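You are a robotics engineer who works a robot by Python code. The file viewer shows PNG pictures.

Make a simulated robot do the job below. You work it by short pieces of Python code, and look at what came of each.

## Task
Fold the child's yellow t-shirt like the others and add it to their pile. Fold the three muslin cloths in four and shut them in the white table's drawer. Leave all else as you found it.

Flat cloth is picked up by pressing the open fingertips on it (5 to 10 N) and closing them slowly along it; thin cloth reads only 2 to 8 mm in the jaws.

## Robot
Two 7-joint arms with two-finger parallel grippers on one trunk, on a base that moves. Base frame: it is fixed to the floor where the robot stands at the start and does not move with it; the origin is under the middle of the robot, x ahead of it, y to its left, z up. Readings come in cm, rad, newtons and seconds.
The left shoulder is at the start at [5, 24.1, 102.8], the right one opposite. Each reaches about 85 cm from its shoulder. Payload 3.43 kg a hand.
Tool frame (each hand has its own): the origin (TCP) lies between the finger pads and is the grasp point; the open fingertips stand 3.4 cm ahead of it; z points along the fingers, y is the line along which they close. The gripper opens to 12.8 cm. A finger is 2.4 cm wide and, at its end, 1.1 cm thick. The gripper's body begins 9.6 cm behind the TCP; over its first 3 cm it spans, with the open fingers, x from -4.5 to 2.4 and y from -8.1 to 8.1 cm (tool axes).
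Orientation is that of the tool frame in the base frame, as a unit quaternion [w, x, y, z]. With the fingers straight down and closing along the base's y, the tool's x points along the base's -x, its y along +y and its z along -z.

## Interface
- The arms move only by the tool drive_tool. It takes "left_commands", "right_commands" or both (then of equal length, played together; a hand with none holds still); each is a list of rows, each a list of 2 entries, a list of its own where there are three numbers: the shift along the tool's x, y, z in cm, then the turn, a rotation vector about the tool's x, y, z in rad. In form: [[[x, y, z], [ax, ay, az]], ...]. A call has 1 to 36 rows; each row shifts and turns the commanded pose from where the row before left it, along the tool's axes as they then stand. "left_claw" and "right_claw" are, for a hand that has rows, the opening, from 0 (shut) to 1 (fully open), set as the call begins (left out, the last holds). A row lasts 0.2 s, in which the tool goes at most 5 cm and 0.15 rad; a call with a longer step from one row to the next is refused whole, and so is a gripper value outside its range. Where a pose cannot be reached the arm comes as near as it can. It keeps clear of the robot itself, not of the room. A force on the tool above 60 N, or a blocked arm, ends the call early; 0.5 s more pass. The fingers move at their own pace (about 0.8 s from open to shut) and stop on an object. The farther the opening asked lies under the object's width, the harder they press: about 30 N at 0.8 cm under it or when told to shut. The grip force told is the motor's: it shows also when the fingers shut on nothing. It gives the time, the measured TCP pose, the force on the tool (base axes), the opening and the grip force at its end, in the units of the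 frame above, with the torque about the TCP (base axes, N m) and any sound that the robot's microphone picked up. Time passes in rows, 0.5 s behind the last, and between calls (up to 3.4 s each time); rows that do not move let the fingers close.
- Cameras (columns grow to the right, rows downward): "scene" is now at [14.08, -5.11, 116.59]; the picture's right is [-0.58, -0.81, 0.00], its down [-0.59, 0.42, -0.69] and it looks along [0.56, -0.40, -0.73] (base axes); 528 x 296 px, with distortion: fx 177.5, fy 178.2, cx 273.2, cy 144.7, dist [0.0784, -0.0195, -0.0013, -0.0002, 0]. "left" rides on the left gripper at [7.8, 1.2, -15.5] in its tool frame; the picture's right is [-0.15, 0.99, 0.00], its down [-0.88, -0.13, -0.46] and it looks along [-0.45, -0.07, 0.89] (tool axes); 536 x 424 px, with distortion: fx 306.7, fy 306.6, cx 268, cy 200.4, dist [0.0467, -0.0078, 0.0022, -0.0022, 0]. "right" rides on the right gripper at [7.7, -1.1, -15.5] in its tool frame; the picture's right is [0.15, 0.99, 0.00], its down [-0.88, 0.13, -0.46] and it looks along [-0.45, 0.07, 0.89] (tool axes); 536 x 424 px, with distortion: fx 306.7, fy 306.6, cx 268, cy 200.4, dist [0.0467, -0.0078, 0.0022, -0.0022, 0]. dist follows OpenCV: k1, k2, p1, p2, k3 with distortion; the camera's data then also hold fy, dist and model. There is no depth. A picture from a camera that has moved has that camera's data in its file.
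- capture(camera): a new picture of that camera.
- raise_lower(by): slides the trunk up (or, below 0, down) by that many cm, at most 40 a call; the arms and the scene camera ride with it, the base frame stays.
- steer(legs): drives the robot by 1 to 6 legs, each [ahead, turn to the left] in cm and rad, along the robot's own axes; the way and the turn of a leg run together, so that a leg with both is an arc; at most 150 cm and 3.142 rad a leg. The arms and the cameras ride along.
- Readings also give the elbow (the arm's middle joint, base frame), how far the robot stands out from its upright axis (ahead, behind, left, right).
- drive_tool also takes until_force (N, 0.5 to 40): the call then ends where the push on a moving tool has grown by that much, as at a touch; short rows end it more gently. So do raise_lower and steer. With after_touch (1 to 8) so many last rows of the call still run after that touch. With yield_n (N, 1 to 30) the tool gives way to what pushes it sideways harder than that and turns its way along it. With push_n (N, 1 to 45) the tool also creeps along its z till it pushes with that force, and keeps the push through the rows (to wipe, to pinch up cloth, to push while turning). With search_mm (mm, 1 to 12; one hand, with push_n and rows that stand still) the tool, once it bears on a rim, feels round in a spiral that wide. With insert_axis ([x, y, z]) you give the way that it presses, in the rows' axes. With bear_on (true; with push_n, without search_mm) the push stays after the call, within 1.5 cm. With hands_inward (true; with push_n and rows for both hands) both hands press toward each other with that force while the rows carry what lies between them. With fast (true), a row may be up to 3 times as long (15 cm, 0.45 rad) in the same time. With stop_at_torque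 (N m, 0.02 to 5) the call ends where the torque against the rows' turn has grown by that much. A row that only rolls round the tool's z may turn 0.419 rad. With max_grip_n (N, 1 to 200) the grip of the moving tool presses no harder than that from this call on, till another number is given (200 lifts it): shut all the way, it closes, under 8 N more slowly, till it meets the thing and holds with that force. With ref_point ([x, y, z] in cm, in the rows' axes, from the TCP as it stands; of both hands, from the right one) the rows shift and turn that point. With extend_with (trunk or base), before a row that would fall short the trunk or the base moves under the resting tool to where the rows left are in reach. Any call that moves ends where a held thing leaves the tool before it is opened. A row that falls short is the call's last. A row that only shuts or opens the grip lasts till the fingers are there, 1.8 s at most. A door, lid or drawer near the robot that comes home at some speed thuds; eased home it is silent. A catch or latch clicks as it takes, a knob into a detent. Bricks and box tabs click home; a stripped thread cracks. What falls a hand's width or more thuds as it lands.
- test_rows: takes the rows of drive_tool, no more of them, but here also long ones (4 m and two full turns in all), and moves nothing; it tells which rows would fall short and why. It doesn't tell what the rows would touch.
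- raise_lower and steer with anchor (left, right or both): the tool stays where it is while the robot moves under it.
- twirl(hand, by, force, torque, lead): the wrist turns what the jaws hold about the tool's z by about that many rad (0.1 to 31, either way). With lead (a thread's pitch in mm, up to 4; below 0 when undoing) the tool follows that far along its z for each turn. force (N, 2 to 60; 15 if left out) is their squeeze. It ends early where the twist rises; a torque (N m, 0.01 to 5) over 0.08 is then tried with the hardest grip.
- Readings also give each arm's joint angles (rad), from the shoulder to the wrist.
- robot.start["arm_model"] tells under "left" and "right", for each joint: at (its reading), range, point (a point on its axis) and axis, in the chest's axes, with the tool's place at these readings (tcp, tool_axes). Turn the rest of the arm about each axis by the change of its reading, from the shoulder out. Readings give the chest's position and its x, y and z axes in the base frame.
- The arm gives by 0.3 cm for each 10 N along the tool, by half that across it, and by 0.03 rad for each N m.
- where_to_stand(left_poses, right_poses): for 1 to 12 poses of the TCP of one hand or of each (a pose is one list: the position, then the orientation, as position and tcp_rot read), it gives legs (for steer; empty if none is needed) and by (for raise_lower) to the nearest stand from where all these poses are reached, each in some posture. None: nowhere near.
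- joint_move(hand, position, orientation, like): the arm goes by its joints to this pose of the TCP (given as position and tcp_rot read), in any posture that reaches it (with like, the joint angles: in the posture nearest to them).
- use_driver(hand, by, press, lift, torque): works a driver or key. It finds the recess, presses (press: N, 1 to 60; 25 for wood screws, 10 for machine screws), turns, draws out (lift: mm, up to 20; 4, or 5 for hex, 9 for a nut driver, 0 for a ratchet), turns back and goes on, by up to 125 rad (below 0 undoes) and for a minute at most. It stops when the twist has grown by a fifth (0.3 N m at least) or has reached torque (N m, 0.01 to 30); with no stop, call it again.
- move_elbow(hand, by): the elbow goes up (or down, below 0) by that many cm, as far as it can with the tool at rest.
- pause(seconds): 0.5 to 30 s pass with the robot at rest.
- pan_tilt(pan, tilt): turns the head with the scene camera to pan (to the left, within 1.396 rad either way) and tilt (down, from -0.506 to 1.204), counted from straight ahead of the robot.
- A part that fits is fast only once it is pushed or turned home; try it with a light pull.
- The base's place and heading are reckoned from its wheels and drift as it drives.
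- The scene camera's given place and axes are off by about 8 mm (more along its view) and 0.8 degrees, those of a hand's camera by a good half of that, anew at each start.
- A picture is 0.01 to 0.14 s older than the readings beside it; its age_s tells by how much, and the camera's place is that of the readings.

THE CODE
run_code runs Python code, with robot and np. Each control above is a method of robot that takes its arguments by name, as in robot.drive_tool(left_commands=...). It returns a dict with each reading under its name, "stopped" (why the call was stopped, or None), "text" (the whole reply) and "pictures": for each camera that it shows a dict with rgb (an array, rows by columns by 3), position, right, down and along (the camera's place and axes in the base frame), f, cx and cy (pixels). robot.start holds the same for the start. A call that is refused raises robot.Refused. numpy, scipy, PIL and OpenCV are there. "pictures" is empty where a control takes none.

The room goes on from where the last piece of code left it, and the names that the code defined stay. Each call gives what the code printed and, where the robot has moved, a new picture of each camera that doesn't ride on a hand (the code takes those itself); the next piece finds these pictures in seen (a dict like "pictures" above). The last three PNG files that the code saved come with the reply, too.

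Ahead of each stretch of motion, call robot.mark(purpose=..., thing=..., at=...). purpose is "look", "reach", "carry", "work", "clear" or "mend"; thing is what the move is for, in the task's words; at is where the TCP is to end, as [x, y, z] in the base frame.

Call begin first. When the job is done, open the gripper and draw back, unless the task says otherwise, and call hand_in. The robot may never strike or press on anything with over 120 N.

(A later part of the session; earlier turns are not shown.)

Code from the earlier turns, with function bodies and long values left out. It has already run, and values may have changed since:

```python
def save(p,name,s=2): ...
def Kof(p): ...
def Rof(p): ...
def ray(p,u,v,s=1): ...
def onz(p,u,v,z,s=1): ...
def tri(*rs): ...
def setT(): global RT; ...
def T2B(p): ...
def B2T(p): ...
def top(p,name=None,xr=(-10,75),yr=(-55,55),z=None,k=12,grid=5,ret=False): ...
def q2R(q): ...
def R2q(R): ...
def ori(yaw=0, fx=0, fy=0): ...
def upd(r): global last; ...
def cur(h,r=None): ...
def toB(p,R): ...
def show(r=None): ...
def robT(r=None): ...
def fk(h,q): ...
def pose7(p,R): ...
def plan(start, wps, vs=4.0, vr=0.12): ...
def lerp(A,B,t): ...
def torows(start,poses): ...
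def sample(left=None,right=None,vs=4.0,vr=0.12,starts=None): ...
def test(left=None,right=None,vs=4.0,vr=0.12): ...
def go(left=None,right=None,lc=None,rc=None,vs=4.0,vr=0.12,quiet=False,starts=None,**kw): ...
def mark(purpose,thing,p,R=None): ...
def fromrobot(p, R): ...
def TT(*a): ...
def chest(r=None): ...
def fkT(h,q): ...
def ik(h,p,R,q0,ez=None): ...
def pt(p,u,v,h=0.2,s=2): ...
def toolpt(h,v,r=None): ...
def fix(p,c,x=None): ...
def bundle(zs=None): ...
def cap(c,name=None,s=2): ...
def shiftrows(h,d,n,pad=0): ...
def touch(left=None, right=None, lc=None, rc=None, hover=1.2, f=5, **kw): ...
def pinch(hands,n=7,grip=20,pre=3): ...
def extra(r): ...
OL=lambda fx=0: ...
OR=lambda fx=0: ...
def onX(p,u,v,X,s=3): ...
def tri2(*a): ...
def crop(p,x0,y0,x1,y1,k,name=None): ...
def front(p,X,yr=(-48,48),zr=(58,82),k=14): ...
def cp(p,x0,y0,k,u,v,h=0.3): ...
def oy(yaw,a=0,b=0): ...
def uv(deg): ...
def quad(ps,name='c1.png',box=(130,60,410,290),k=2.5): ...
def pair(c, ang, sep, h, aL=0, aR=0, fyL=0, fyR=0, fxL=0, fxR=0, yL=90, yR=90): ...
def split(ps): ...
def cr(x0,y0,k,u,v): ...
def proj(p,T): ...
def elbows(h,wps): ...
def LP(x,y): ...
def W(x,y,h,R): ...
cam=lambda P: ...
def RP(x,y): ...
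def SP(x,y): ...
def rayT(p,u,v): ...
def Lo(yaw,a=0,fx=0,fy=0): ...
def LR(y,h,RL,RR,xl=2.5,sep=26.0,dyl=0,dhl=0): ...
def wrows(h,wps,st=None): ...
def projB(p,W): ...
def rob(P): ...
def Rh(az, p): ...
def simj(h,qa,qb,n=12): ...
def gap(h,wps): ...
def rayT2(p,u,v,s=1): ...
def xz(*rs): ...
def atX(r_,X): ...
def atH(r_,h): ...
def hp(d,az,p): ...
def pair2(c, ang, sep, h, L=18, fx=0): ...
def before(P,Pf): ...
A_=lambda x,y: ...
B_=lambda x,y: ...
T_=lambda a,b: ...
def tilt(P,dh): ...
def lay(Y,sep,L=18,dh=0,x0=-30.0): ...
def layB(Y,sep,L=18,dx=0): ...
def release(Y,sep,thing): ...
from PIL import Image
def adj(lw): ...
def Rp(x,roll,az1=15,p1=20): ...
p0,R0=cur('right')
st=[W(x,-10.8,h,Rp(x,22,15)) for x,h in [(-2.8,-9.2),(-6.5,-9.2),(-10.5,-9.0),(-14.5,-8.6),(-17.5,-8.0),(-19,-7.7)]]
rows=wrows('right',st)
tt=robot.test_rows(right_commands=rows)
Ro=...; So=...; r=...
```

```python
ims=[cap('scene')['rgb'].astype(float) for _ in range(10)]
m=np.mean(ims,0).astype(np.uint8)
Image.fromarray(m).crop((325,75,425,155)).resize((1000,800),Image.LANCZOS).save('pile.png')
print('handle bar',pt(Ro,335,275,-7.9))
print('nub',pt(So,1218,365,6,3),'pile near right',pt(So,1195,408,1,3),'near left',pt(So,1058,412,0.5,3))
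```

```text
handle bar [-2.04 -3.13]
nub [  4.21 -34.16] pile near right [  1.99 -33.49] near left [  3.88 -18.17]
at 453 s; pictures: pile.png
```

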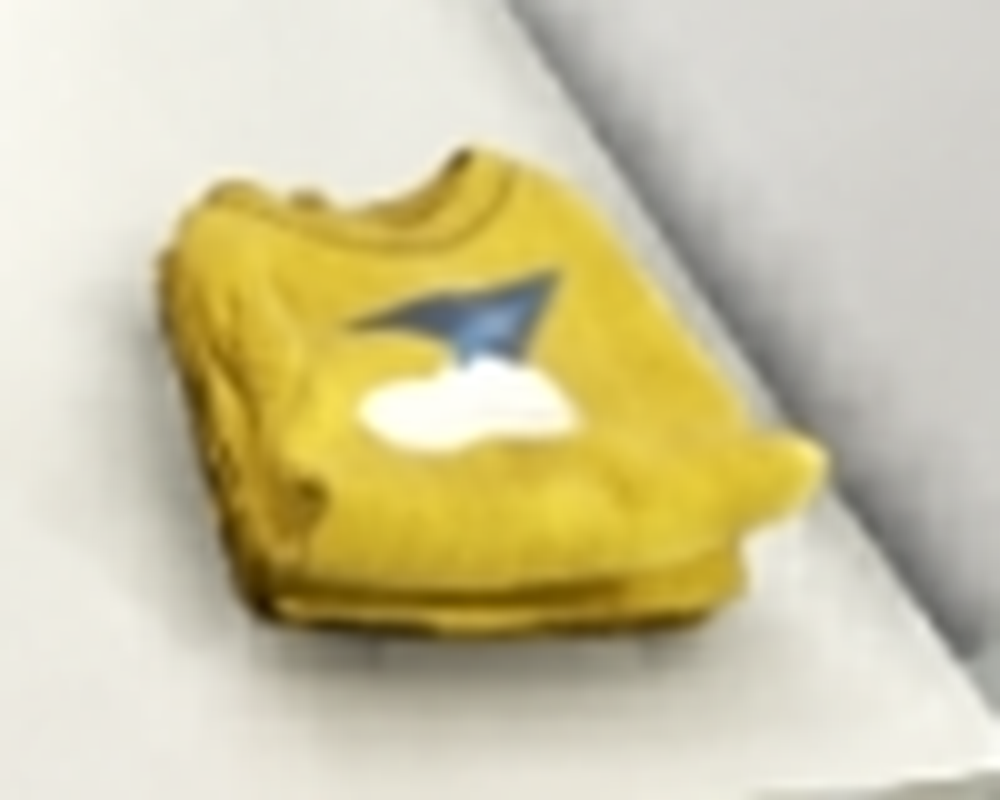

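Request:
hand_in()

```text
Handed in.
```

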